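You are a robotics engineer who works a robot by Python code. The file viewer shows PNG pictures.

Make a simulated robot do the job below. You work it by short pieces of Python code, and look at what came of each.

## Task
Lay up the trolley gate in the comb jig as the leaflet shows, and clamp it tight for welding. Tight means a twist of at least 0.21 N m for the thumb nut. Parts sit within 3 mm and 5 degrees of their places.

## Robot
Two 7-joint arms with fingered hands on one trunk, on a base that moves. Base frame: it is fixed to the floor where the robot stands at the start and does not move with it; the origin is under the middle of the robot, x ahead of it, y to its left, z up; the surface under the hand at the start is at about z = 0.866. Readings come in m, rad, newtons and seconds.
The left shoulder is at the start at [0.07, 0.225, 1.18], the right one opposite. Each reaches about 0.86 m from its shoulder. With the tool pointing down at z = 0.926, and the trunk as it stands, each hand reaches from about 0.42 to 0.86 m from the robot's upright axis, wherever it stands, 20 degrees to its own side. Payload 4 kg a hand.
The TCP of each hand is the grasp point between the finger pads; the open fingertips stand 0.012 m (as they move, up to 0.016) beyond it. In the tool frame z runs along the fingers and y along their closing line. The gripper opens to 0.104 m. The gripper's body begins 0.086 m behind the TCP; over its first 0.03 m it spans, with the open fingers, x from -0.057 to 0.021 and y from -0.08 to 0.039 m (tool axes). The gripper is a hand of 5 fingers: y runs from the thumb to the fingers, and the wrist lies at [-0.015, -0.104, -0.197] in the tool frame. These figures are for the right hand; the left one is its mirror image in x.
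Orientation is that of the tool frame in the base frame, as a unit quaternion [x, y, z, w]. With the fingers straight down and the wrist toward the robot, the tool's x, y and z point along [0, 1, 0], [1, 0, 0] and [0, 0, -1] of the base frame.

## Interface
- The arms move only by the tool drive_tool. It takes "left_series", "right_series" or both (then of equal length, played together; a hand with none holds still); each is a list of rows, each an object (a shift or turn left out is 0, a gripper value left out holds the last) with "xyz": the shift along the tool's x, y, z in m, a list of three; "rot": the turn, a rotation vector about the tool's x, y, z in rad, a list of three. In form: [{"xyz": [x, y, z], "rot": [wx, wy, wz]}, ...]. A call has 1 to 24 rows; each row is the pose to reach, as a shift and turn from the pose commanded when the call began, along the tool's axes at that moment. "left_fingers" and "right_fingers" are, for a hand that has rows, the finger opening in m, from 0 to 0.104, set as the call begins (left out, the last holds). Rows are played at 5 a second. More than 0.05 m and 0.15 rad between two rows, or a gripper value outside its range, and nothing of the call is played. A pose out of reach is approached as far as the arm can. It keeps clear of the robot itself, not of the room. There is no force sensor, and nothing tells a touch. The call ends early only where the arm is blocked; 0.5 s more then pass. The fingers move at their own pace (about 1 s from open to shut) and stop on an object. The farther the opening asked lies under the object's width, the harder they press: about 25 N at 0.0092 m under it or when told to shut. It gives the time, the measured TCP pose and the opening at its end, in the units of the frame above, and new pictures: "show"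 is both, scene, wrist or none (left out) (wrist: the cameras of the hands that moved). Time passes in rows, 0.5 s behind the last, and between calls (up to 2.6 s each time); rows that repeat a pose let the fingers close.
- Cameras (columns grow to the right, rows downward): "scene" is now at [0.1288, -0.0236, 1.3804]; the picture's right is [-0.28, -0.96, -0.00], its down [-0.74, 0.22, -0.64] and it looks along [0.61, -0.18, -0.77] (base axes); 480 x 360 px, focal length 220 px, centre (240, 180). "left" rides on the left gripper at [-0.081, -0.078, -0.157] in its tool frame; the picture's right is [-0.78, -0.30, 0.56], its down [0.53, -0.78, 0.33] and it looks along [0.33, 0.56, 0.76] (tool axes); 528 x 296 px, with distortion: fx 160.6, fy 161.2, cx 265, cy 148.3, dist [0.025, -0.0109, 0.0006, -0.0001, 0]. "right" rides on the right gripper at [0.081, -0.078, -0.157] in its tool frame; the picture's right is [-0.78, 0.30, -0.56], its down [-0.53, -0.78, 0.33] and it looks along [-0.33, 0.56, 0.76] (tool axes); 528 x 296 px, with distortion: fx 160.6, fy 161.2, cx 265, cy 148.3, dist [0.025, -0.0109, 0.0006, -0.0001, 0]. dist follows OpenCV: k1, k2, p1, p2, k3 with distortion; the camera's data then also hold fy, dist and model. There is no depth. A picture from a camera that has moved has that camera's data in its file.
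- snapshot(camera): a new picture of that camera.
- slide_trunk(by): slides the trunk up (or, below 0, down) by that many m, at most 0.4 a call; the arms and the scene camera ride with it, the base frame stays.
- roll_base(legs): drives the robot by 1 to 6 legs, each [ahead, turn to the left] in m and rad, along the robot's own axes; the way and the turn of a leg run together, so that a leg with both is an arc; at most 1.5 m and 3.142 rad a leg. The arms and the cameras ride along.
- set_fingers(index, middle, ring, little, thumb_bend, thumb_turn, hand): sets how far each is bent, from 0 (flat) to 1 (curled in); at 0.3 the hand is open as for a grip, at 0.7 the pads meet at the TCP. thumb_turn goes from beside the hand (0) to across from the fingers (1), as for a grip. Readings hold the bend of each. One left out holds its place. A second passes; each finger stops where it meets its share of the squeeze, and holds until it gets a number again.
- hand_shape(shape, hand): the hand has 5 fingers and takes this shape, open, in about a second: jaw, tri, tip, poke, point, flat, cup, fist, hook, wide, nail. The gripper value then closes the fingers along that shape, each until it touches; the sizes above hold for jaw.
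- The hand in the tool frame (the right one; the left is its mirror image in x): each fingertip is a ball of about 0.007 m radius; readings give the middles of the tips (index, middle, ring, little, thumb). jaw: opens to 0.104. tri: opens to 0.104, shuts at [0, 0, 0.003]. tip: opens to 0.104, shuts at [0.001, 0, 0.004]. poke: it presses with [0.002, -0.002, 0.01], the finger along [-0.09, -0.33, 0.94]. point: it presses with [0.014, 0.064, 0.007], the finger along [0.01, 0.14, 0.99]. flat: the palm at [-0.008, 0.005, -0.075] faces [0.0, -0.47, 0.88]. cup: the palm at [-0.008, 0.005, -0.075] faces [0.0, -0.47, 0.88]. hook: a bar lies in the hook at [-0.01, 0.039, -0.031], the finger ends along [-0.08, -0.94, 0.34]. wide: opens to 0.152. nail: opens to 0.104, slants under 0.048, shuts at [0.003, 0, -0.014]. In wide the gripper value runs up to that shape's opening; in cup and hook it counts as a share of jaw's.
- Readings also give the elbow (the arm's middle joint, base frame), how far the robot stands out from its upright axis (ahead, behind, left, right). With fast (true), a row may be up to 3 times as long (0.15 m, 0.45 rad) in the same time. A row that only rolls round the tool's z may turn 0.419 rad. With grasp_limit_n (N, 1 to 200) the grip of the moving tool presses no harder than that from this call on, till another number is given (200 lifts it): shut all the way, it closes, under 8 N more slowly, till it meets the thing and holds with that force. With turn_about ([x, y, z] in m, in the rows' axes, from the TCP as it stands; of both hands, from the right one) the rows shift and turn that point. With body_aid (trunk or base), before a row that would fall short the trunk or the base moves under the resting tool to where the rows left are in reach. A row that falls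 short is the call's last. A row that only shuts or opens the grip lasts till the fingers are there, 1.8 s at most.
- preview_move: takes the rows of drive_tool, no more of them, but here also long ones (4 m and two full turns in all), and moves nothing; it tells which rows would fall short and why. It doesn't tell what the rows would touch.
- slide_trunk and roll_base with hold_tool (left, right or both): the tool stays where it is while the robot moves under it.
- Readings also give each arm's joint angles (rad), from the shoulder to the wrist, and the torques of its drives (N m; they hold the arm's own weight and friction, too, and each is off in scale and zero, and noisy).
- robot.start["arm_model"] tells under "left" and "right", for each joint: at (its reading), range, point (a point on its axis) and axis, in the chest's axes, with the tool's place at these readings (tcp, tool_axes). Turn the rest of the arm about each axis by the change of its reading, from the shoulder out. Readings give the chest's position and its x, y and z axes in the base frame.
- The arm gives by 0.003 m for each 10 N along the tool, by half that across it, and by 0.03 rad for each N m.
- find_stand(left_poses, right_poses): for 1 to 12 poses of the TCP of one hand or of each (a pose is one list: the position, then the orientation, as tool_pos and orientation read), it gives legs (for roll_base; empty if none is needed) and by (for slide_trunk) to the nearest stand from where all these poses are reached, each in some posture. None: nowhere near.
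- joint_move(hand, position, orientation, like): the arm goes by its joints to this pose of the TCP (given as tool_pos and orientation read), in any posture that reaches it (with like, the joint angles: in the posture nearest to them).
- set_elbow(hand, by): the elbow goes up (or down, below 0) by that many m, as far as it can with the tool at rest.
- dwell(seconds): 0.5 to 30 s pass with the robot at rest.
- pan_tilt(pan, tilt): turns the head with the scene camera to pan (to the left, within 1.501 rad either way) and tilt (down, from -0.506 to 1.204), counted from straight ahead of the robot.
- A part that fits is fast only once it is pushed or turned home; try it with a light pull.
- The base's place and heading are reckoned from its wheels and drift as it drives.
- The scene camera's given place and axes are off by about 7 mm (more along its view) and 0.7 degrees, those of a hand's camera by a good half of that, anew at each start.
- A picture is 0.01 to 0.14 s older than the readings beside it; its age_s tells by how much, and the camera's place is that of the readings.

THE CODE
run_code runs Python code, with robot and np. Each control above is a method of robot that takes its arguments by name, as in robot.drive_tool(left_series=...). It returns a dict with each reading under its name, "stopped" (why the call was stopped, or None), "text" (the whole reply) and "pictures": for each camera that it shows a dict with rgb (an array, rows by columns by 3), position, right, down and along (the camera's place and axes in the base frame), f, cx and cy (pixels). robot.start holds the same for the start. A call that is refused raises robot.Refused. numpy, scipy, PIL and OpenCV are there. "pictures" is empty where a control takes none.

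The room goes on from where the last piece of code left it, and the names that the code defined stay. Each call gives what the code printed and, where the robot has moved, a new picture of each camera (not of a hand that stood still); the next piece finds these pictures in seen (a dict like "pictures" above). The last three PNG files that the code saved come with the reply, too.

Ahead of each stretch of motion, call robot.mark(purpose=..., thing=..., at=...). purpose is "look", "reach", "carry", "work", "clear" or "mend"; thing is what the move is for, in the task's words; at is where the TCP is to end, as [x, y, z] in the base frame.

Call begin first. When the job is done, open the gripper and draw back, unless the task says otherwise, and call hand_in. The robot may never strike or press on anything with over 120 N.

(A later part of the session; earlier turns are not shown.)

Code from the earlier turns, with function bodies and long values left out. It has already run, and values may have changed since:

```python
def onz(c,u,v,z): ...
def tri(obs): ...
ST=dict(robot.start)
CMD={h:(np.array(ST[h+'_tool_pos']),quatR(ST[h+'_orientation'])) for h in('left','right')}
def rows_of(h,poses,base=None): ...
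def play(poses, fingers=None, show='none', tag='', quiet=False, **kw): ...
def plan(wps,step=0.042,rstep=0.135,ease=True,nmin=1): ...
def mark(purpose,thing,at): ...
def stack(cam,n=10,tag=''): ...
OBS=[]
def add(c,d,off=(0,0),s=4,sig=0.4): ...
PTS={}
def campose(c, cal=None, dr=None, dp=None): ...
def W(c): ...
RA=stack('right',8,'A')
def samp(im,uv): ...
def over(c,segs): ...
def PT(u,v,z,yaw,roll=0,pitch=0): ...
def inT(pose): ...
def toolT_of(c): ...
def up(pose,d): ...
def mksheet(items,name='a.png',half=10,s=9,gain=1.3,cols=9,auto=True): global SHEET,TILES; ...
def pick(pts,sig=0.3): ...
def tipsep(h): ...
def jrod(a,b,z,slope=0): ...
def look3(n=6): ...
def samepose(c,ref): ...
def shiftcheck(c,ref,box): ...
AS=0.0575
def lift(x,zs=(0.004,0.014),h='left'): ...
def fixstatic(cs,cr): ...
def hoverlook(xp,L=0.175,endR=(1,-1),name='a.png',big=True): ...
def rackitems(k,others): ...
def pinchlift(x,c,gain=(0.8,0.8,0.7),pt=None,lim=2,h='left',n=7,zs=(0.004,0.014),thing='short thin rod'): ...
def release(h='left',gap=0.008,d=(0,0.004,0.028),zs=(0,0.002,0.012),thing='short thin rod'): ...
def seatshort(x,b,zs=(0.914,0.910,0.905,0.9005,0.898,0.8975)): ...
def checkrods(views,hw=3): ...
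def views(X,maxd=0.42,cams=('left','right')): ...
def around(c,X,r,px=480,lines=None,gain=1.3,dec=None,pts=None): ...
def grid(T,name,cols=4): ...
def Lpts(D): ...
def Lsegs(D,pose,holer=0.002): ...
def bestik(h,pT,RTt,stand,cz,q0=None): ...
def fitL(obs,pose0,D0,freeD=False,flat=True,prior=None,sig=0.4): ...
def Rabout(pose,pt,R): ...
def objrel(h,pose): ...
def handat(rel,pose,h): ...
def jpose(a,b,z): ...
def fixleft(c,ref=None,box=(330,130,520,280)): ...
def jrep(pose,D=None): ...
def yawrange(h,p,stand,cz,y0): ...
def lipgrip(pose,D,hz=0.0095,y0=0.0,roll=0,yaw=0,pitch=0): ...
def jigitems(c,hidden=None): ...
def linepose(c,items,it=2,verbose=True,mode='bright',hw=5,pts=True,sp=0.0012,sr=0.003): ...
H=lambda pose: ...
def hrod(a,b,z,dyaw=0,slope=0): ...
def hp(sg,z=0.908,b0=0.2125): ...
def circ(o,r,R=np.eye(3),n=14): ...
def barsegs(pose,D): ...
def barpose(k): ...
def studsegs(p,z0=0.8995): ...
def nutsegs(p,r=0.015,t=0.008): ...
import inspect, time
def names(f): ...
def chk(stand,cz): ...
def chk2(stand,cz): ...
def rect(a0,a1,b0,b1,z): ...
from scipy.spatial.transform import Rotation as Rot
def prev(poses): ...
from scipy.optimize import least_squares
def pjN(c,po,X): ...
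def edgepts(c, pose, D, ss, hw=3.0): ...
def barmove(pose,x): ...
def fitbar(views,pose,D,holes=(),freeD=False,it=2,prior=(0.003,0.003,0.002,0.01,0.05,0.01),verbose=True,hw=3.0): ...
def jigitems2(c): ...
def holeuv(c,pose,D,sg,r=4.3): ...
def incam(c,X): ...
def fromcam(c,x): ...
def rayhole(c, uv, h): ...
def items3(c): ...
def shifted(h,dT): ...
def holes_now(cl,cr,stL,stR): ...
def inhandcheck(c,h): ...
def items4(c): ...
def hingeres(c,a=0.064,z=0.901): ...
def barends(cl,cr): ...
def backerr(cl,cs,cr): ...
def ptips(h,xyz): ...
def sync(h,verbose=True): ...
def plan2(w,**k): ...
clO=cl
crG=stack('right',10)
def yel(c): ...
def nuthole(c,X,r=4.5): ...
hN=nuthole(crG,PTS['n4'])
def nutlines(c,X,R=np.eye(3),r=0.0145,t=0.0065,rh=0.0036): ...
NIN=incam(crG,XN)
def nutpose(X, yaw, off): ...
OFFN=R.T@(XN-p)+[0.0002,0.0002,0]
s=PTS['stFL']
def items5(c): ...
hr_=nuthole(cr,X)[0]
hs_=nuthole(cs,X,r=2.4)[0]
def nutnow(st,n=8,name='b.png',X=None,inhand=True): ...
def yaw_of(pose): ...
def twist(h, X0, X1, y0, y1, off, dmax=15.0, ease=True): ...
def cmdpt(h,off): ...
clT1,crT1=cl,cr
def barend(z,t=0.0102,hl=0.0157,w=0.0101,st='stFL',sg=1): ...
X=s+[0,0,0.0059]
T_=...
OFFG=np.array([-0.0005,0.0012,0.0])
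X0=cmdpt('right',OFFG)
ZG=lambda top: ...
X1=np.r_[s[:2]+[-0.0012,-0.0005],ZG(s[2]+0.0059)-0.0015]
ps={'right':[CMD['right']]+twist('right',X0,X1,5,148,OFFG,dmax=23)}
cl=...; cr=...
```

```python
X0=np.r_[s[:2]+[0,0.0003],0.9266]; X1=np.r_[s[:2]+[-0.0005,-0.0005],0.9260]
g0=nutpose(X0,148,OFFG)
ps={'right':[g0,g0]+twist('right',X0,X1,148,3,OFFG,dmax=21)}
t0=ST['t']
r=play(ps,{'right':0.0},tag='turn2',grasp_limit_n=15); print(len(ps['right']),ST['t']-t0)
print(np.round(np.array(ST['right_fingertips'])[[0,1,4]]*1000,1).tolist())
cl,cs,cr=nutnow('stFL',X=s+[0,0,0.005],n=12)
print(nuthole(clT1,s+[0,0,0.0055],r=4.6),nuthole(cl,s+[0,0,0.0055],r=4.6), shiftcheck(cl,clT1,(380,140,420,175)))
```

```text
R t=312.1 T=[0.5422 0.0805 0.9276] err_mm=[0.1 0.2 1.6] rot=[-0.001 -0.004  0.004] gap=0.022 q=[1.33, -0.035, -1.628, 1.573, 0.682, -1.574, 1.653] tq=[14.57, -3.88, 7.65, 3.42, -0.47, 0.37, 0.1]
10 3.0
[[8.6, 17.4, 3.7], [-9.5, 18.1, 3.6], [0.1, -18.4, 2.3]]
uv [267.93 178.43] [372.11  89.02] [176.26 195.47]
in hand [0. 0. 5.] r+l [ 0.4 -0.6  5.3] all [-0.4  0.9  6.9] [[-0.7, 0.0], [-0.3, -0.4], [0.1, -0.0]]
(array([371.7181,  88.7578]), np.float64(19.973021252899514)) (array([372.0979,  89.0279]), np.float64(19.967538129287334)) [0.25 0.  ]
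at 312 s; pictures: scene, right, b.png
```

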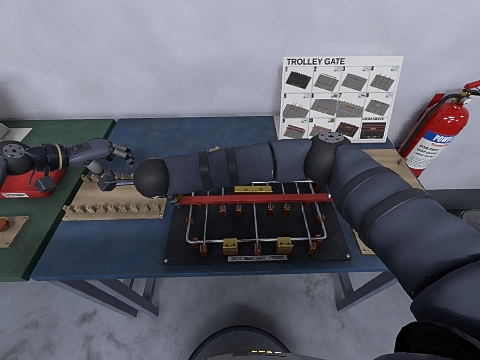

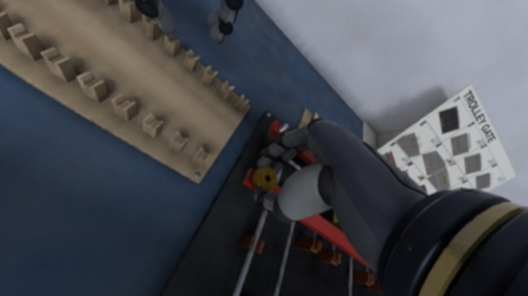

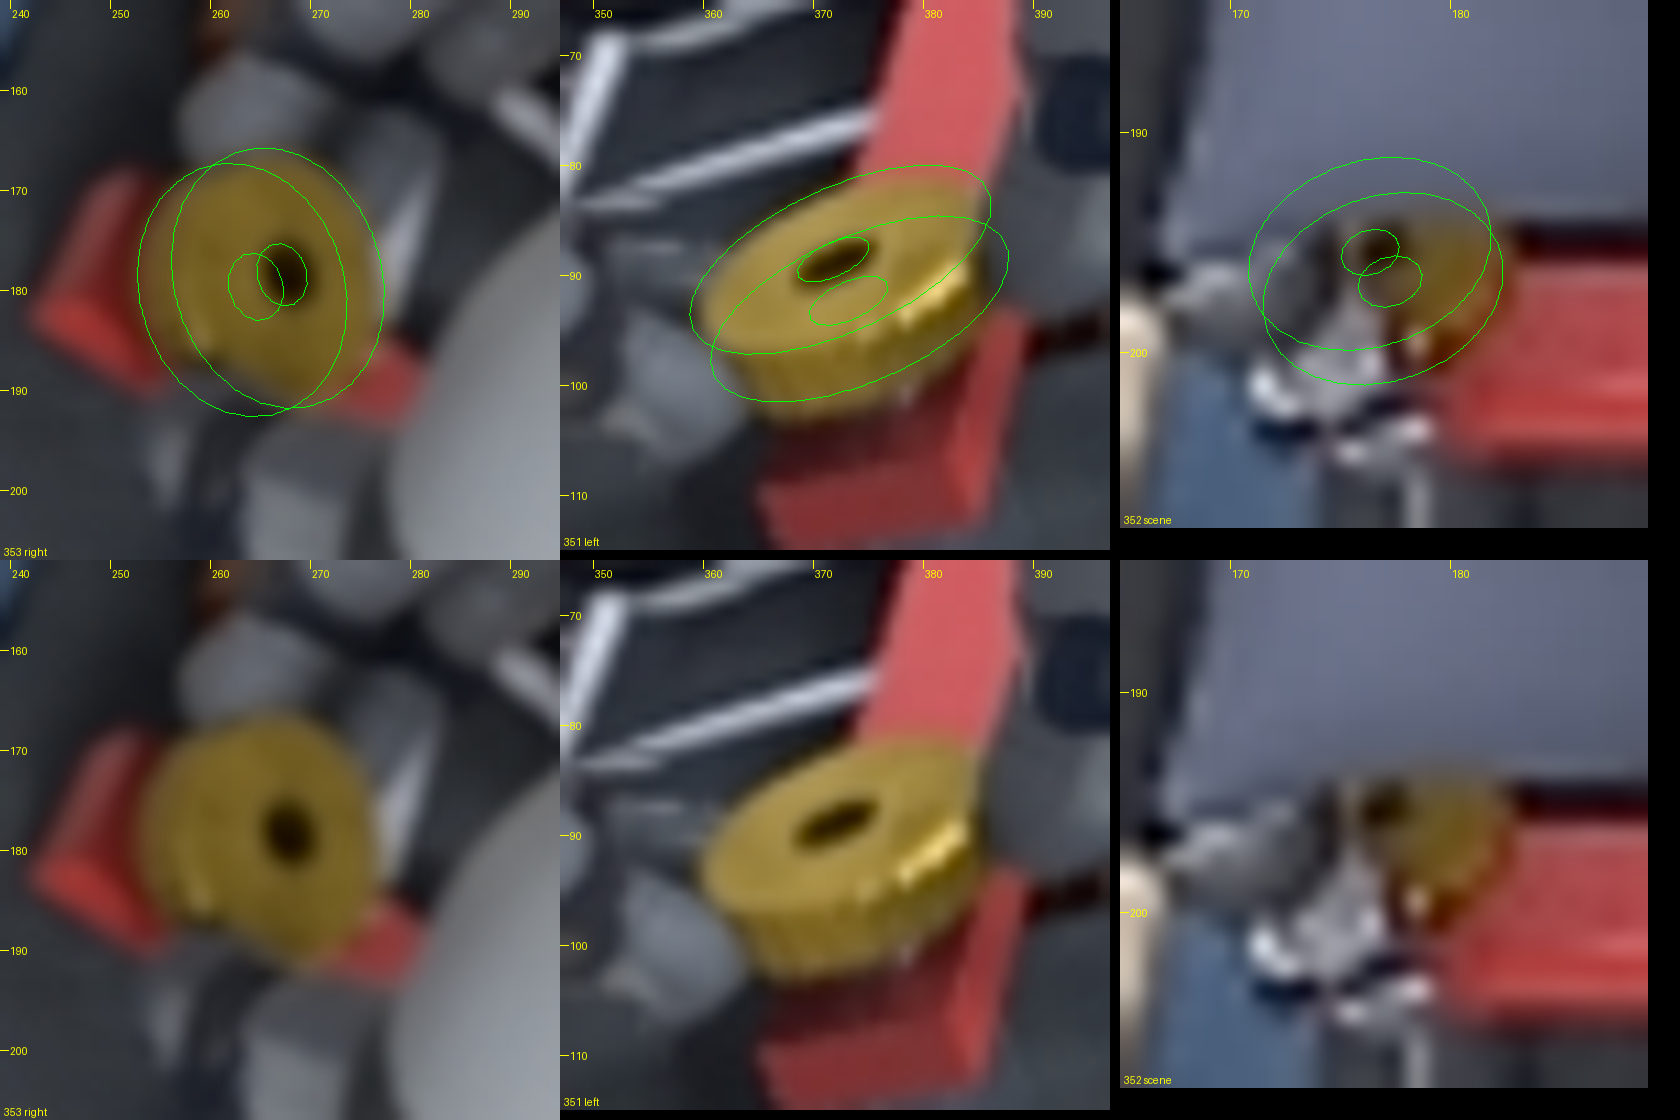

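```python
def fetch(k,yaw=70,via=None):
    n=PTS[k]; p,_=inT(CMD['right']); y0=yaw_of(CMD['right'])
    g=nutpose([n[0],n[1],0.8695],yaw,OFFG)
    d=n[:2]-p[:2]; L=np.linalg.norm(d); d/=L
    w=[PT(*(p[:2]+0.03*d),0.958,y0+(yaw-y0)*0.03/L),PT(*(n[:2]-0.07*d),0.955,y0+(yaw-y0)*(1-0.07/L)),PT(*(n[:2]-0.008*d),0.905,yaw),up(g,0.018)]
    ps=list(plan({'right':w},step=0.044,rstep=0.2)['right'])+[up(g,0.006),g]
    return g,ps
def letgo(h='right',gap=0.040,z=0.946):
    p,R=inT(CMD[h]); ps=[CMD[h],up(CMD[h],0.004),up(CMD[h],z-p[2])]
    mark('clear','thumb nut',ps[-1][0])
    return play({h:ps},{h:gap},tag='letgo')
r=letgo()
g,ps=fetch('n1',60)
for b in ps: print(np.round(inT(b)[0],4),round(yaw_of(b),1))
prev({'right':ps})
clL=stack('left',12); samepose(clL,clO); print(nuthole(clL,s+[0,0,0.0055],r=4.6))
grid([around(clL,s+[0,0,-0.004],0.028,px=800,gain=2.0)],'a.png',1)
```

```text
R t=314.0 T=[0.541  0.0802 0.9467] err_mm=[-1.1 -0.1  0.7] rot=[-0.001 -0.002  0.004] gap=0.0408 q=[1.363, -0.031, -1.607, 1.59, 0.717, -1.597, 1.644] tq=[15.65, -0.72, 7.97, 2.92, -0.66, -0.11, 0.01]
[0.5422 0.0587 0.9546] 5.0
[0.5422 0.017  0.9578] 9.0
[ 0.5423 -0.0252  0.9575] 13.0
[ 0.5424 -0.0675  0.9573] 17.0
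[ 0.5424 -0.1098  0.957 ] 21.0
[ 0.5425 -0.1521  0.9568] 25.0
[ 0.5425 -0.1944  0.9565] 29.0
[ 0.5426 -0.2367  0.9563] 33.0
[ 0.5427 -0.279   0.956 ] 37.0
[ 0.5427 -0.3212  0.9558] 41.0
[ 0.5428 -0.3635  0.9555] 45.0
[ 0.5429 -0.4058  0.9553] 49.0
[ 0.5429 -0.4481  0.955 ] 53.0
[ 0.543  -0.482   0.9312] 56.5
[ 0.543  -0.5147  0.9045] 60.0
[ 0.542  -0.5232  0.8875] 60.0
[ 0.542  -0.5232  0.8755] 60.0
[ 0.542  -0.5232  0.8695] 60.0
every row is in reach
right fingertips at the last pose, as now bent (base frame): [[0.432, -0.601, 0.866], [0.446, -0.613, 0.866], [0.435, -0.649, 0.926], [0.443, -0.658, 0.932], [0.402, -0.647, 0.867]]
(array([371.827 ,  89.0951]), np.float64(20.069255098022012))
at 314 s; pictures: scene, right, a.png
```

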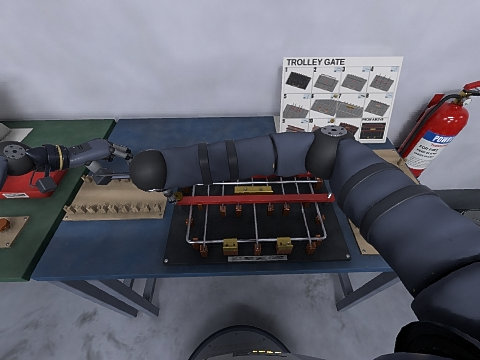

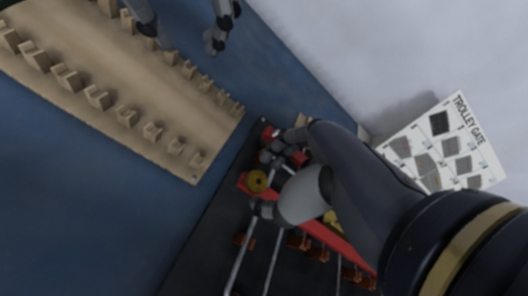

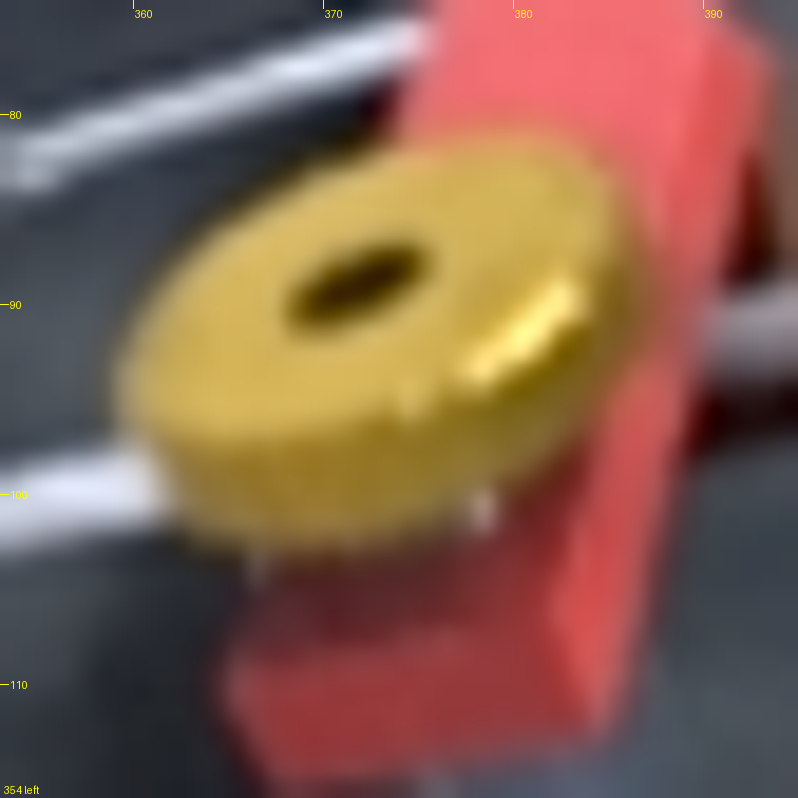

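```python
mark('reach','thumb nut',g[0])
r=play({'right':ps},{'right':0.042},tag='toN1')
cr0=stack('right',6)
p,R=toolT_of(cr0); n=PTS['n1']
uv=nuthole(cr0,n)[0]; X=onz(W(cr0),*uv,0.8727); print('nut in tool',np.round(R.T@(X-p)*1000,1))
grid([around(cr0,n+[0,0,-0.003],0.04,px=700,lines=nutlines(cr0,n,r=0.014,t=0.01),gain=1.8)],'a.png',1)
```

```text
R t=318.9 T=[ 0.5414 -0.5233  0.8705] err_mm=[-0.6 -0.1  1. ] rot=[ 0.003  0.004 -0.002] gap=0.0424 q=[1.189, 1.436, -1.642, 1.44, 2.297, -0.859, -1.375] tq=[7.85, 5.41, 7.67, 1.28, 0.67, -0.06, 0.08]
nut in tool [-0.1  0.8 -1.9]
at 319 s; pictures: scene, right, a.png
```

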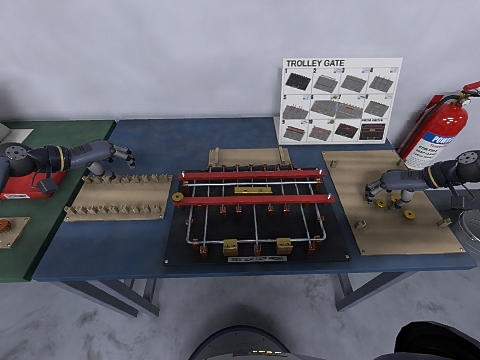

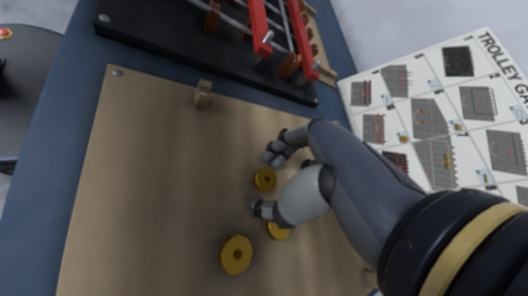

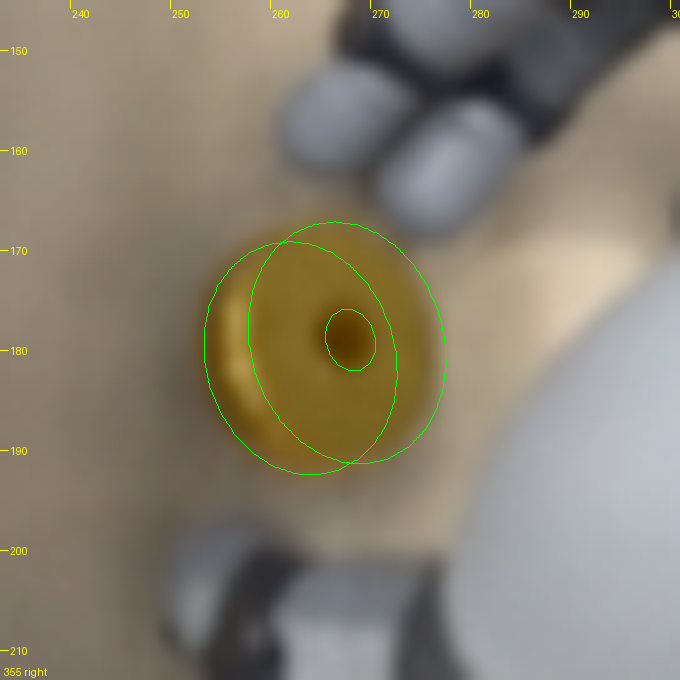

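```python
def grabnut(k):
    global NIN,OFFN,hN,crG
    r=play({'right':[CMD['right']]*3},{'right':0.0},tag='closeN',grasp_limit_n=15)
    print(tipsep('right'),np.round(np.array(ST['right_fingertips'])[[0,1,4]]*1000,1).tolist())
    crG=stack('right',8); n=PTS[k]
    hN=nuthole(crG,n); XN=onz(W(crG),*hN[0],0.8727); p,R=toolT_of(crG); OFFN=R.T@(XN-p); NIN=incam(crG,XN)
    print('nut in tool',np.round(OFFN*1000,1),hN)
    grid([around(crG,XN+[0,0,-0.003],0.03,px=600,lines=nutlines(crG,XN,r=0.014,t=0.01),gain=1.8)],'a.png',1)
def carryplan(st,Y0,hov=0.021):
    s=PTS[st]; p,_=inT(CMD['right']); y0=yaw_of(CMD['right'])
    d=s[:2]-p[:2]; L=np.linalg.norm(d); d/=L
    fy=lambda x:y0+(Y0-y0)*x/L
    w=[PT(*(p[:2]+0.015*d),0.92,y0),PT(*(p[:2]+0.07*d),0.958,fy(0.07)),PT(*(s[:2]-0.05*d),0.959,fy(L-0.03)),nutpose([*(s[:2]-0.008*d),0.952],Y0,OFFN),nutpose([s[0],s[1],s[2]+hov],Y0,OFFN)]
    first=[up(CMD['right'],0.008)]
    keep=CMD['right']; CMD['right']=first[-1]
    ps=first+list(plan({'right':w},step=0.043,rstep=0.2)['right']); CMD['right']=keep
    return ps+[ps[-1]]
grabnut('n1')
for Y in (110,118,125,132):
    ps=carryplan('stBL',Y); 
    r=robot.preview_move(right_series=rows_of('right',ps)); print(Y,len(ps),r['text'][:160].split('\n')[0])
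```

```text
R t=320.6 T=[ 0.5413 -0.5235  0.8704] err_mm=[-0.7 -0.3  0.9] rot=[ 0.003  0.004 -0.002] gap=0.0229 q=[1.187, 1.436, -1.642, 1.44, 2.297, -0.859, -1.375] tq=[8.26, 5.87, 7.29, 1.82, 0.54, -0.04, 0.13]
0.038000000000000006 [[9.2, 17.0, 3.7], [-8.7, 18.0, 4.6], [0.1, -20.5, 3.2]]
nut in tool [-1.   1.1 -2. ] (array([268.1152, 178.9552]), np.float64(24.32749862179642))
110 19 every row is in reach
118 19 every row is in reach
125 19 right hand would fall short: row 18, 19 (row 18: the arm is stretched; short by 0.016 m and 0.017 rad; no clear posture reaches the last pose from here; it does
132 19 right hand would fall short: row 17, 18, 19 (row 17: the arm is stretched; short by 0.016 m and 0.017 rad; no clear posture reaches the last pose from here; it
at 321 s; pictures: scene, right, a.png
```

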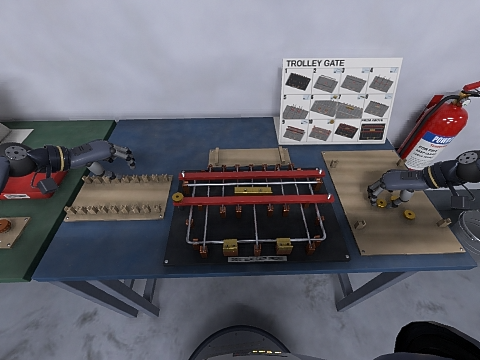

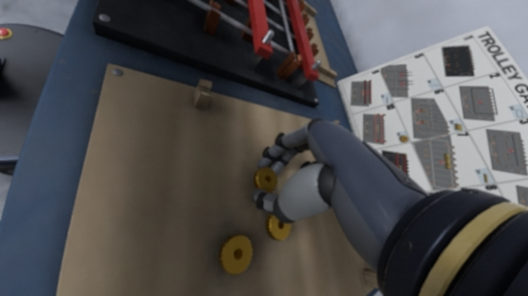

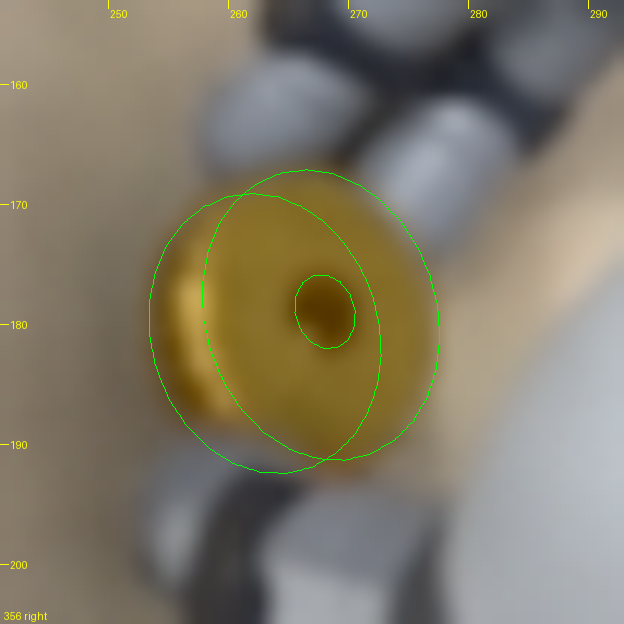

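```python
s=PTS['stBL']; Y0=108
ps=carryplan('stBL',Y0)
mark('carry','thumb nut',ps[-1][0])
r=play({'right':ps},tag='hoverBL')
print({k:v for k,v in ST.items() if 'allow' in k})
cl,cs,cr=nutnow('stBL')
mksheet([(cr,'sFL sBL rkFR rkBR pinL pinR t1 t2 brFL')],name='a.png')
```

```text
R t=324.8 T=[0.6391 0.0791 0.9421] err_mm=[ 0.3  0.8 -0.3] rot=[ 0.001  0.004 -0.001] gap=0.0221 q=[1.393, -0.115, -1.494, 0.606, 1.997, -1.215, -1.225] tq=[20.15, -0.89, 5.05, 3.26, 0.63, 0.23, 0.16]
{"right joints allow a turn about the tool's z of": [2.443, 0.0], "left joints allow a turn about the tool's z of": [2.269, -0.349]}
uv [267.27 179.66] [302.77 101.28] [181.55 167.99]
in hand [-0.1  0.9 21.4] r+l [ 2.2  1.9 19.4] all [ 2.3  0.9 18.9] [[1.0, 1.2], [1.4, -0.2], [-0.5, -0.2]]
at 325 s; pictures: scene, right, b.png, a.png
```

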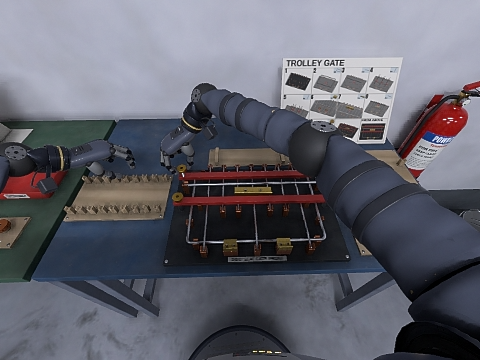

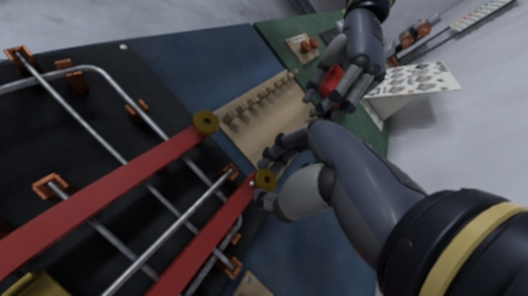

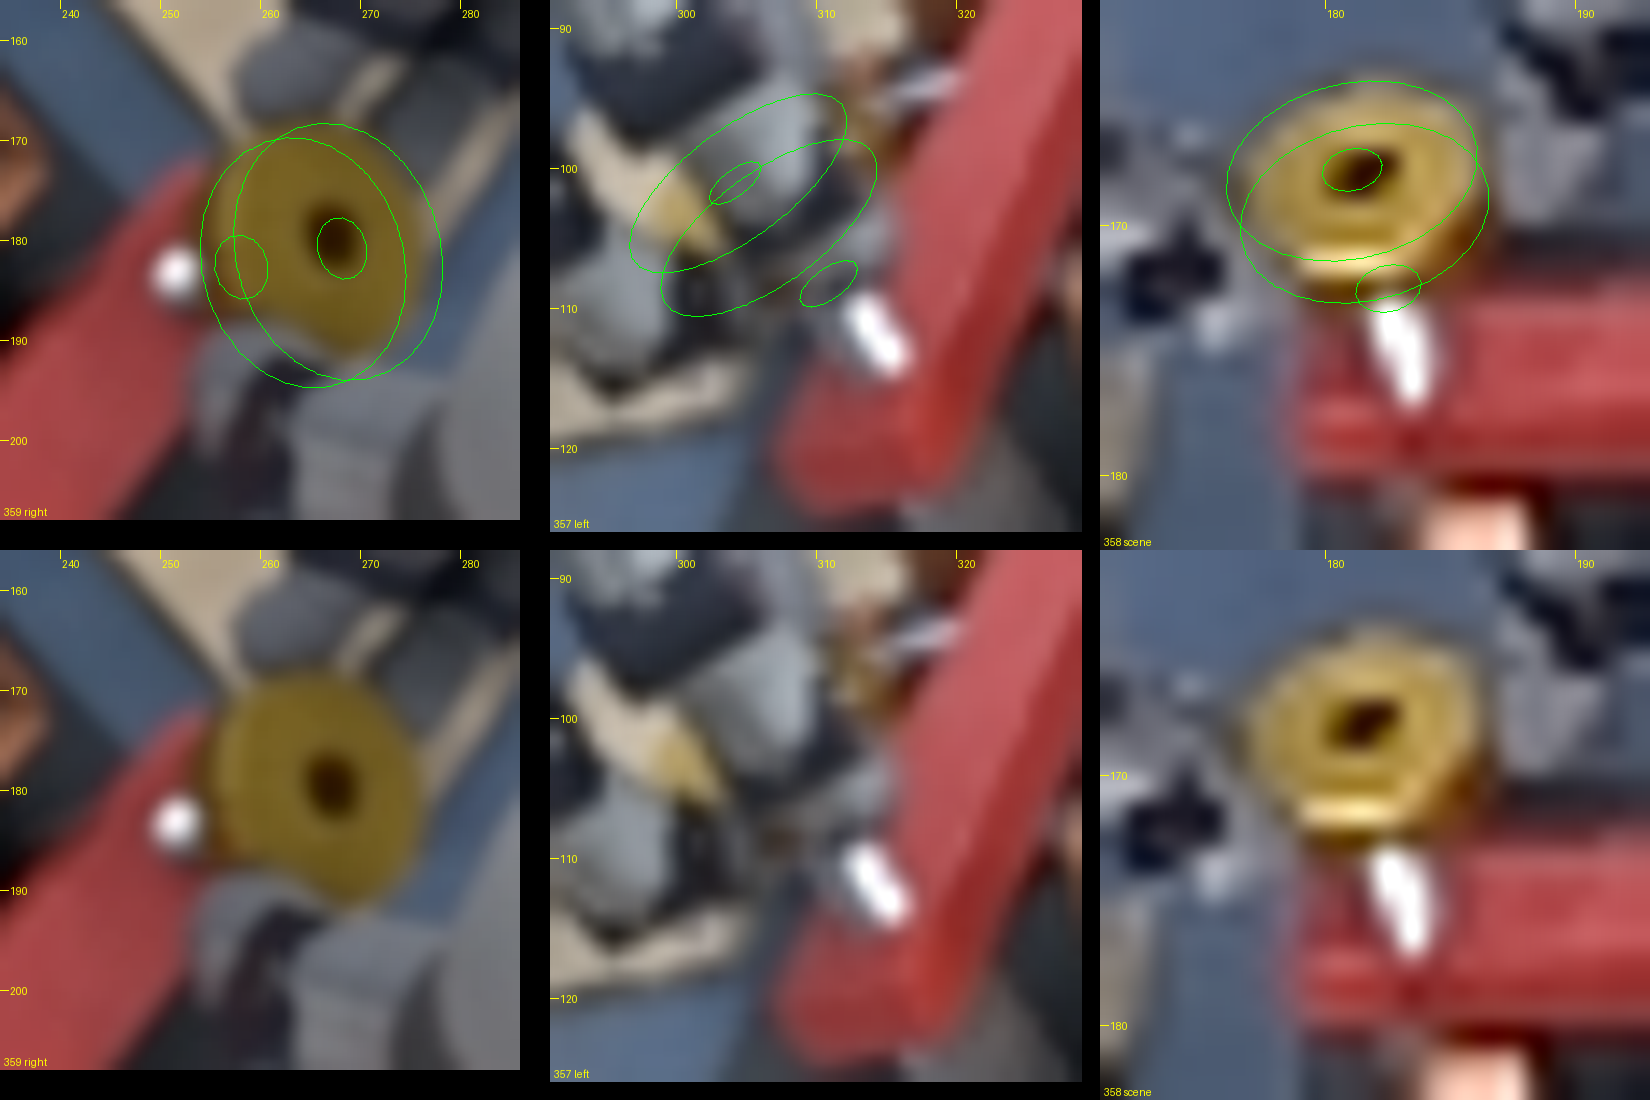

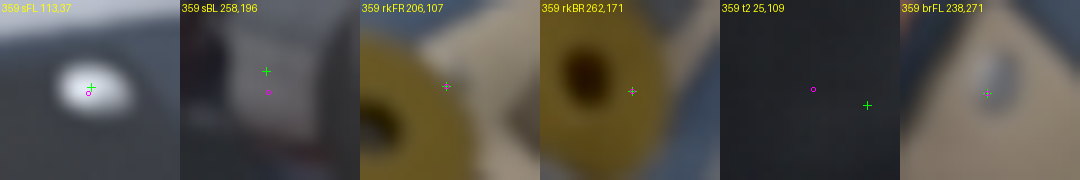

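```python
pick([(95,88),(995,84)])
PTS['nFL']=PTS['stFL']+[0,0,0.0054]
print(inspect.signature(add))
uv,a=nuthole(cr,PTS['nFL'],r=4.8); print(uv,a,pjN(cr,campose(cr),PTS['nFL']))
add(cr,'nFL',uv[0],uv[1],0.3)
def items6(c):
    it=[]
    for b in (0.135,0): it.append((jrod(0,b,0.8962),0.29,0.002,[(-0.115,-0.04),(0.025,0.05)] if b else [(-0.115,-0.04)],[]))
    it.append((jrod(AS,0.09,0.8962),0.175,0.002,[(-0.035,0.0)],[]))
    return it
linepose(cr,items6(cr)); print(hingeres(dict(cr,cam='right')) if False else '')
mksheet([(cs,'sFL sFR rkFR nFL')],name='a.png')
X=fromcam(cr,NIN); hr_=nuthole(cr,X)[0]; hs_=nuthole(cs,X,r=2.4)[0]
print('in hand',np.round((X-s)*1000,1),'on ray',np.round((onz(W(cr),*hr_,X[2])-s)*1000,1),'scene ray',np.round((onz(W(cs),*hs_,X[2])-s)*1000,1))
a=tri([(W(cr),*hr_),(W(cs),*hs_)]); print(np.round((a[0]-s)*1000,1),a[1])
def nutfit(views,X,R=np.eye(3),r=0.0142,t=0.0098,ch=0.0009,verbose=True,zprior=0.0008,sect=None):
    # silhouette fit: yellow/non-yellow boundary along rays from the nut's middle, plus the hole centres
    def sil(c,X,R,ang):
        po=campose(c); th=np.linspace(0,2*np.pi,72,endpoint=False); e=np.c_[np.cos(th),np.sin(th),0*th]
        P=np.vstack([X+(e*rr+[0,0,-zz])@R.T for rr,zz in ((r-ch,0),(r,ch),(r,t-ch),(r-ch,t))]); uv=pjN(c,po,P)
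        return uv
    D=[]
    for c,huv,angs in views:
        uv=sil(c,X,R,None); c0=uv.mean(0); im=c['rgb'].astype(float)
        y=np.minimum(im[...,0],im[...,1]*1.35)-im[...,2]; y=(y/(im.sum(2)/3+25))[...,None]; pts=[]
        for a in angs:
            d=np.array([np.cos(np.radians(a)),np.sin(np.radians(a))]); i=np.argmax((uv-c0)@d); q=np.arange(-3,3.01,0.2)
            pr=samp(y,uv[i][None]+q[:,None]*d)[:,0]; hi,lo=pr[:5].mean(),pr[-5:].mean()
            if hi-lo<0.25: continue
            k=np.where(pr>(hi+lo)/2)[0][-1]; 
            if k>=len(q)-1: continue
            qq=q[k]+0.2*(pr[k]-(hi+lo)/2)/(pr[k]-pr[k+1]); pts.append((d,(uv[i]+qq*d)@d,a))
        D.append((c,huv,pts))
    def f(x,det=False):
        X1=X+x[:3]; R1=Rot.from_rotvec([x[3],x[4],0]).as_matrix()@R; res=[]; info=[]
        for j,(c,huv,pts) in enumerate(D):
            uv=sil(c,X1,R1,None); q=np.array([(uv@d).max()-v+x[5+j] for d,v,a in pts]); res.append(q/0.35)
            info.append([(a,round(float(z),1)) for (_,_,a),z in zip(pts,q)])
            if huv is not None: e=pjN(c,campose(c),X1)[0]-huv; res.append(e/0.15); info.append(np.round(e,2).tolist())
        res.append([x[0]/0.01,x[1]/0.01,x[2]/zprior,x[3]/0.3,x[4]/0.3]); res.append(x[5:]/0.5)
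        return info if det else np.concatenate(res)
    o=least_squares(f,np.zeros(5+len(D)),loss='soft_l1',x_scale=0.001)
    if verbose: print(f(o.x,True),'bias',np.round(o.x[5:],2)); print('tilt deg about u,v',np.round(np.degrees(o.x[3:5]),1))
    return X+o.x[:3],Rot.from_rotvec([o.x[3],o.x[4],0]).as_matrix()@R
RA=[-40,-25,-10,5,20,35,50,65,150,165,180,195,210,225,240]
print('resting nut as a check'); nutfit([(cr0,nuthole(cr0,PTS['n1'])[0],list(range(0,360,20)))],onz(W(cr0),*nuthole(cr0,PTS['n1'])[0],0.8727),zprior=0.0001)
Xn,Rn=nutfit([(cr,hr_,RA),(cs,hs_,list(range(0,360,20)))],onz(W(cr),*hr_,X[2])); print(np.round((Xn-s)*1000,1),'bottom',np.round((Xn-0.016*Rn[:,2]-s)*1000,1))
grid([around(c,s+[0,0,0.012],0.028,px=700,lines=nutlines(c,Xn,Rn,r=0.014,t=0.01)+over(c,circ(s,0.004)+circ(np.r_[s[:2],0.9088],0.004)),gain=1.7) for c in (cr,cs)],'b.png',2)
```

```text
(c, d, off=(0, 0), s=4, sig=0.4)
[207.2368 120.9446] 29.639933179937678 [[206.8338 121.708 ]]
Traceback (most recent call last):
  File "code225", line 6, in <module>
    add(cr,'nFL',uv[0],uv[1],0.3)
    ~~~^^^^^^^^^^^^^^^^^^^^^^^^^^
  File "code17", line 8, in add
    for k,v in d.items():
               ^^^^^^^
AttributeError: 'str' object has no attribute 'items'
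at 325 s; pictures: none, as the robot has not moved
```

```python
def addpt(c,name,uv,sig=0.3): add(c,{name:(float(uv[0]),float(uv[1]))},off=(0,0),s=1,sig=sig)
addpt(cr,'nFL',uv); print(OBS[-1])
def items6(c):
    it=[]
    for b in (0.135,0): it.append((jrod(0,b,0.8962),0.29,0.002,[(-0.115,-0.04),(0.025,0.05)] if b else [(-0.115,-0.04)],[]))
    it.append((jrod(AS,0.09,0.8962),0.175,0.002,[(-0.035,0.0)],[]))
    return it
linepose(cr,items6(cr))
mksheet([(cs,'sFL sFR rkFR nFL')],name='a.png')
X=fromcam(cr,NIN); hr_=nuthole(cr,X)[0]; hs_=nuthole(cs,X,r=2.4)[0]
print('in hand',np.round((X-s)*1000,1),'on ray',np.round((onz(W(cr),*hr_,X[2])-s)*1000,1),'scene ray',np.round((onz(W(cs),*hs_,X[2])-s)*1000,1))
a=tri([(W(cr),*hr_),(W(cs),*hs_)]); print(np.round((a[0]-s)*1000,1),a[1])
def nutfit(views,X,R=np.eye(3),r=0.0142,t=0.0098,ch=0.0009,verbose=True,zprior=0.0008,sect=None):
    def sil(c,X,R,ang):
        po=campose(c); th=np.linspace(0,2*np.pi,72,endpoint=False); e=np.c_[np.cos(th),np.sin(th),0*th]
        P=np.vstack([X+(e*rr+[0,0,-zz])@R.T for rr,zz in ((r-ch,0),(r,ch),(r,t-ch),(r-ch,t))]); uv=pjN(c,po,P)
        return uv
    D=[]
    for c,huv,angs in views:
        uv=sil(c,X,R,None); c0=uv.mean(0); im=c['rgb'].astype(float)
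        y=np.minimum(im[...,0],im[...,1]*1.35)-im[...,2]; y=(y/(im.sum(2)/3+25))[...,None]; pts=[]
        for a in angs:
            d=np.array([np.cos(np.radians(a)),np.sin(np.radians(a))]); i=np.argmax((uv-c0)@d); q=np.arange(-3,3.01,0.2)
            pr=samp(y,uv[i][None]+q[:,None]*d)[:,0]; hi,lo=pr[:5].mean(),pr[-5:].mean()
            if hi-lo<0.25: continue
            k=np.where(pr>(hi+lo)/2)[0][-1]; 
            if k>=len(q)-1: continue
            qq=q[k]+0.2*(pr[k]-(hi+lo)/2)/(pr[k]-pr[k+1]); pts.append((d,(uv[i]+qq*d)@d,a))
        D.append((c,huv,pts))
    def f(x,det=False):
        X1=X+x[:3]; R1=Rot.from_rotvec([x[3],x[4],0]).as_matrix()@R; res=[]; info=[]
        for j,(c,huv,pts) in enumerate(D):
            uv=sil(c,X1,R1,None); q=np.array([(uv@d).max()-v+x[5+j] for d,v,a in pts]); res.append(q/0.35)
            info.append([(a,round(float(z),1)) for (_,_,a),z in zip(pts,q)])
            if huv is not None: e=pjN(c,campose(c),X1)[0]-huv; res.append(e/0.15); info.append(np.round(e,2).tolist())
        res.append([x[0]/0.01,x[1]/0.01,x[2]/zprior,x[3]/0.3,x[4]/0.3]); res.append(x[5:]/0.5)
        return info if det else np.concatenate(res)
    o=least_squares(f,np.zeros(5+len(D)),loss='soft_l1',x_scale=0.001)
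    if verbose: print(f(o.x,True),'bias',np.round(o.x[5:],2)); print('tilt deg about u,v',np.round(np.degrees(o.x[3:5]),1))
    return X+o.x[:3],Rot.from_rotvec([o.x[3],o.x[4],0]).as_matrix()@R
RA=[-40,-25,-10,5,20,35,50,65,150,165,180,195,210,225,240]
print('resting nut as a check'); nutfit([(cr0,nuthole(cr0,PTS['n1'])[0],list(range(0,360,20)))],onz(W(cr0),*nuthole(cr0,PTS['n1'])[0],0.8727),zprior=0.0001)
Xn,Rn=nutfit([(cr,hr_,RA),(cs,hs_,list(range(0,360,20)))],onz(W(cr),*hr_,X[2])); print(np.round((Xn-s)*1000,1),'bottom',np.round((Xn-0.016*Rn[:,2]-s)*1000,1))
grid([around(c,s+[0,0,0.012],0.028,px=700,lines=nutlines(c,Xn,Rn,r=0.014,t=0.01)+over(c,circ(s,0.004)+circ(np.r_[s[:2],0.9088],0.004)),gain=1.7) for c in (cr,cs)],'b.png',2)
```

```text
(359, 'nFL', 207.23675380264763, 120.94457793944332, 0.3)
359 dp [ 0.3 -0.5 -0.3 -2.4  0.7 -0.8] lines [(12, 0.13), (4, 0.08)] pts [[-0.2, 0.0], [-0.2, 0.2], [0.1, 0.0]]
in hand [ 0.1 -0.  20.7] on ray [-0.2 -1.5 20.7] scene ray [-0.4 -1.2 20.7]
[ 0.  -1.1 20.3] [array([ 0., -0.]), array([0., 0.])]
resting nut as a check
[[(0, 0.3), (20, 0.1), (40, 0.2), (60, 0.0), (80, -0.3), (100, -0.1), (120, -0.2), (140, 0.0), (160, 0.1), (180, 0.2), (200, -0.1), (220, 0.2), (240, 0.2), (260, 0.0), (280, -0.1), (300, -0.3), (320, -0.4), (340, 0.0)], [0.04, 0.02]] bias [-0.05]
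tilt deg about u,v [0.5 0.4]
[[(-40, -0.1), (-25, 0.2), (-10, 0.0), (5, -0.1), (20, -0.0), (35, -0.0), (50, 0.1), (65, 0.1), (150, 0.1), (165, 0.8), (180, 0.1), (195, 0.0), (210, -0.1), (225, -0.7), (240, -0.1)], [0.08, -0.14], [(0, -0.0), (20, 0.1), (40, 0.2), (60, -0.1), (80, 0.4), (100, -0.1), (120, -0.0), (140, 0.5), (160, 0.5), (180, -0.1), (200, -0.0), (220, -0.1), (240, -0.0), (260, -0.7), (280, -0.5), (300, -0.1), (320, 0.1), (340, 0.1)], [0.05, -0.07]] bias [-0.41 -0.18]
tilt deg about u,v [ 1.2 -2.6]
[-0.3 -1.4 21. ] bottom [ 0.4 -1.1  5. ]
at 325 s; pictures: a.png, b.png
```

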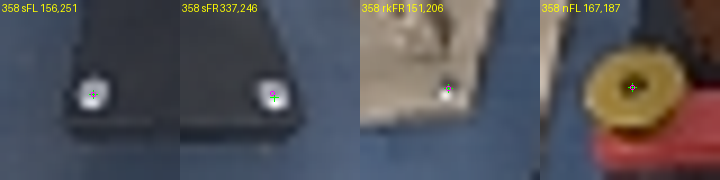

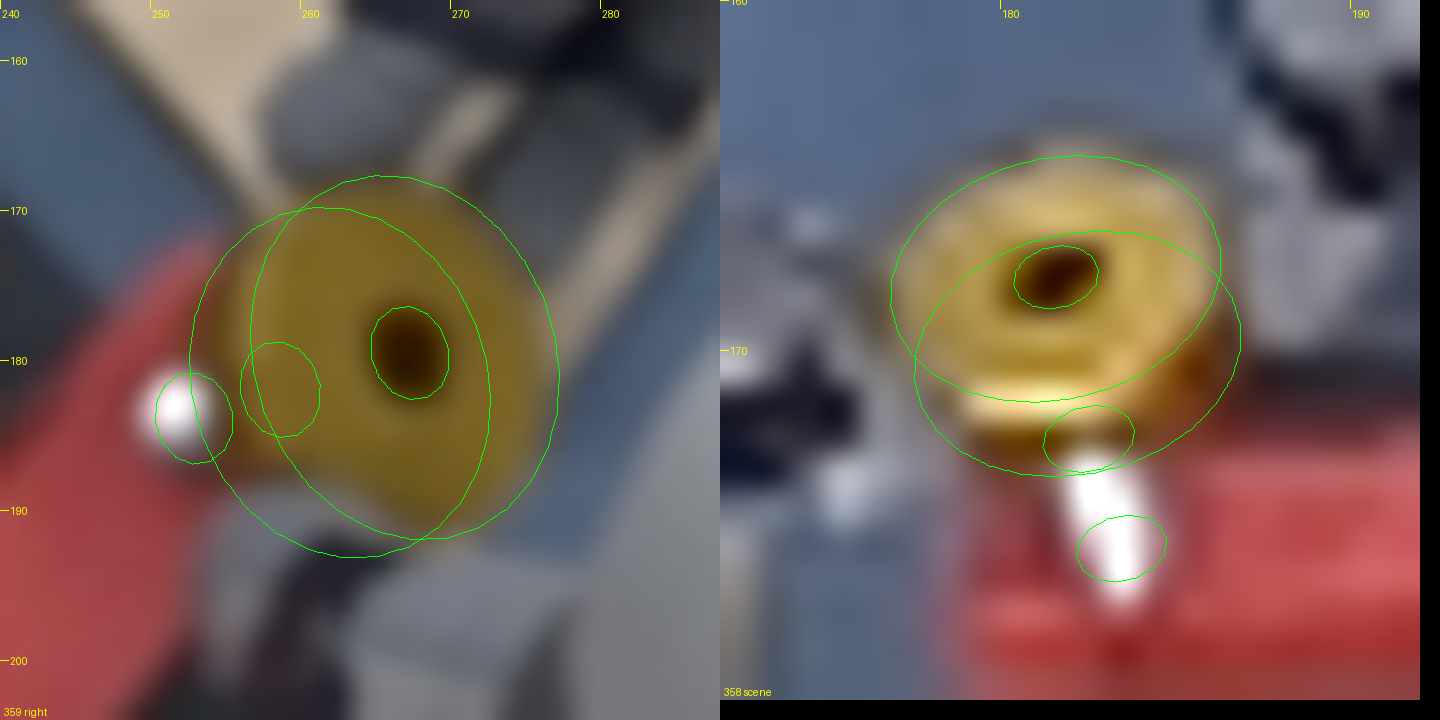

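```python
mark('work','thumb nut',PT(s[0],s[1],0.927,0)[0])
ps=[shifted('right',[-0.0002,0.0011,z]) for z in (-0.0015,-0.003,-0.006,-0.0095)]
r=play({'right':ps},tag='onBL')
def nutchk(st,X=None,scene=True,sprior=0.0012):
    cl,cs,cr=look3(8); s=PTS[st]; samepose(cl,clO)
    if X is None: X=fromcam(cr,NIN)
    hr_=nuthole(cr,X)[0]; hs_=nuthole(cs,X,r=2.4)[0]; print('uv',np.round(hr_,2),np.round(hs_,2))
    V=[(cr,hr_,RA)]+([(cs,hs_,list(range(0,360,20)))] if scene else [])
    Xn,Rn=nutfit(V,onz(W(cr),*hr_,X[2]),verbose=False,zprior=sprior)
    print('in hand',np.round((X-s)*1000,1),'fit',np.round((Xn-s)*1000,1),'bottom',np.round((Xn-0.016*Rn[:,2]-s)*1000,1),'tilt',np.round(np.degrees(Rot.from_matrix(Rn).as_rotvec()),1))
    C=(cr,cs,cl)
    grid([around(c,s+[0,0,0.004],0.03,px=520,lines=nutlines(c,Xn,Rn,r=0.014,t=0.01)+over(c,circ(s,0.004)),gain=1.7) for c in C]+[around(c,s+[0,0,0.004],0.03,px=520,gain=1.7) for c in C],'b.png',3)
    return cl,cs,cr,Xn,Rn
cl,cs,cr,Xn,Rn=nutchk('stBL')
```

```text
R t=325.9 T=[0.6389 0.0797 0.9347] err_mm=[0.3 0.2 1.8] rot=[ 0.001  0.004 -0.001] gap=0.0222 q=[1.379, -0.127, -1.492, 0.581, 1.99, -1.21, -1.241] tq=[19.56, -1.59, 5.69, 2.73, 0.77, 0.25, 0.11]
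uv [267.19 179.63] [181.82 169.73]
in hand [ 0.1  1.9 13.5] fit [-0.5  0.1 14.1] bottom [-0.1  0.7 -1.9] tilt [ 1.9 -1.4  0. ]
at 326 s; pictures: scene, right, b.png
```

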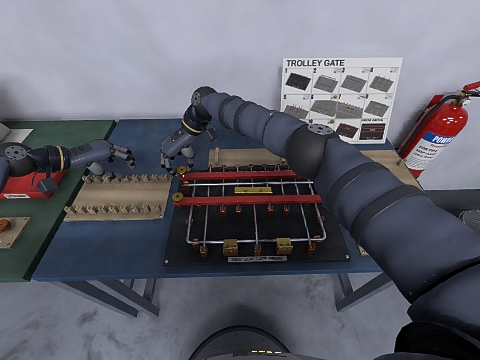

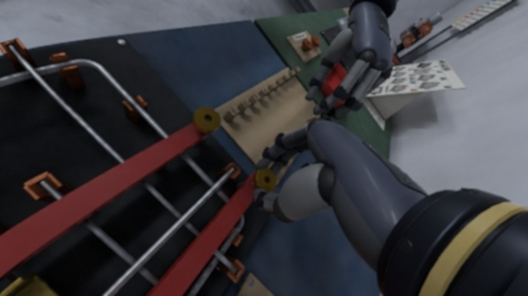

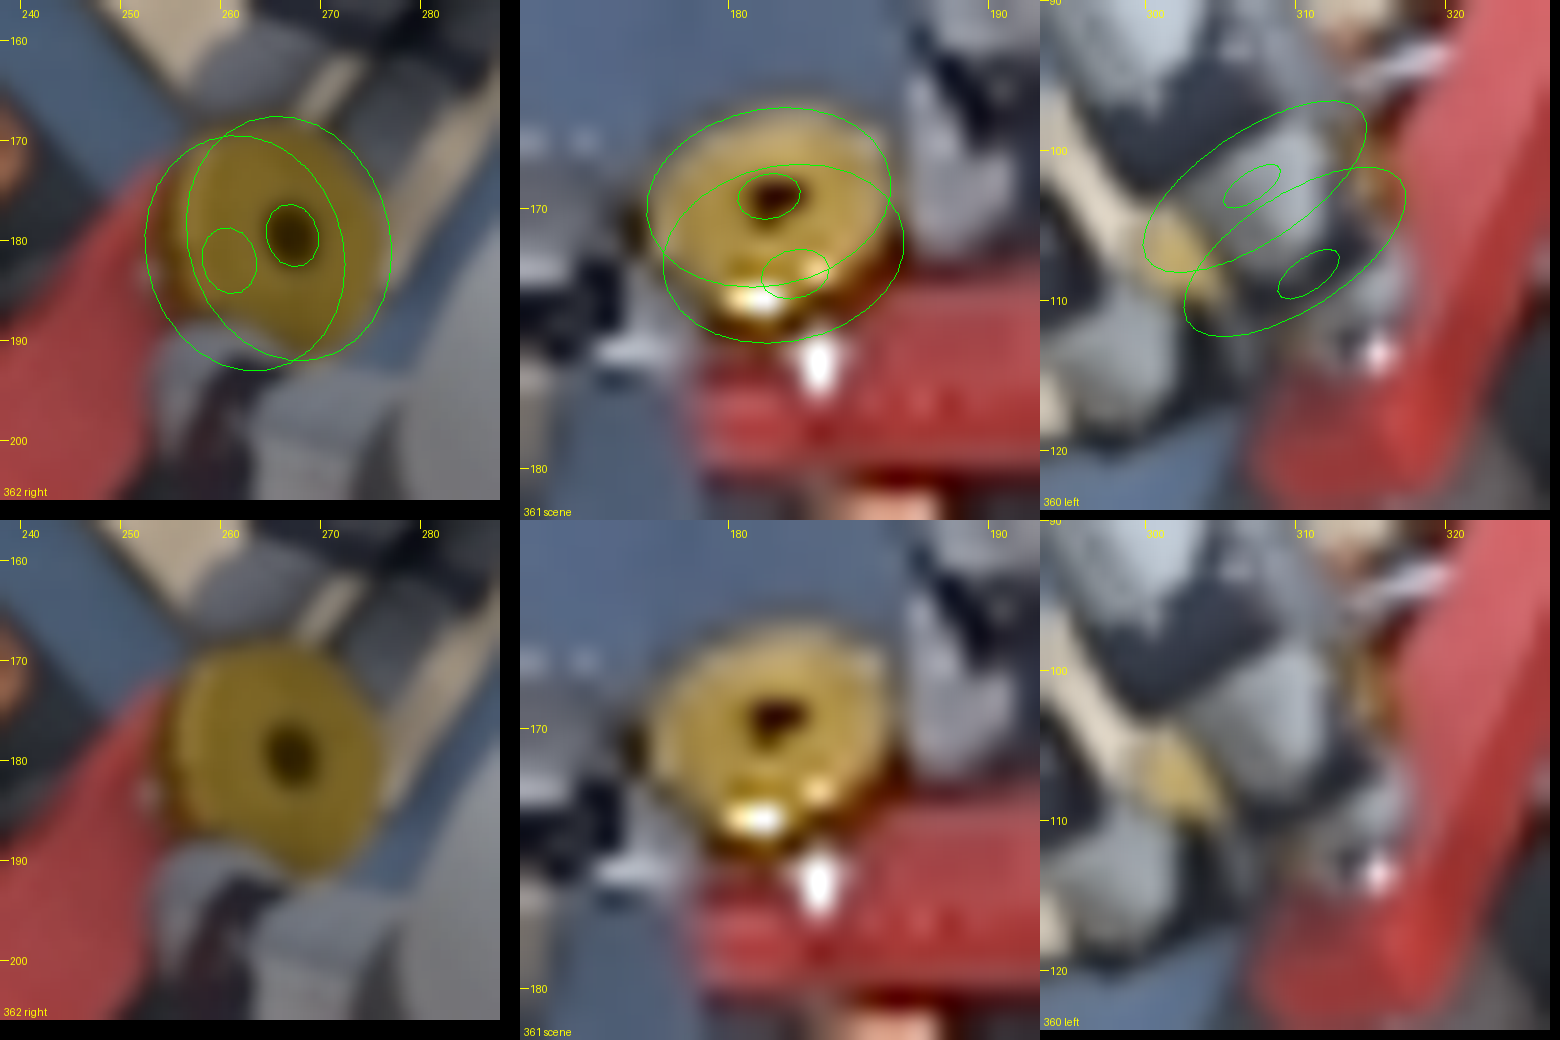

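```python
ps=[shifted('right',[0.0002,-0.0002,z]) for z in (-0.003,-0.006,-0.0082)]
r=play({'right':ps},tag='onBL2')
cl,cs,cr,Xn,Rn=nutchk('stBL')
```

```text
R t=327.0 T=[0.6375 0.0785 0.9285] err_mm=[-1.3 -0.8  3.8] rot=[ 0.001  0.002 -0.001] gap=0.0215 q=[1.367, -0.131, -1.489, 0.572, 1.984, -1.204, -1.253] tq=[16.09, -1.38, 3.56, 2.63, 0.26, 0.15, 0.04]
uv [267.38 180.  ] [182.1  170.79]
in hand [-1.   1.2  7.9] fit [-1.2 -0.8  8.7] bottom [-1.3 -0.4 -7.3] tilt [1.3 0.4 0. ]
at 327 s; pictures: scene, right, b.png
```

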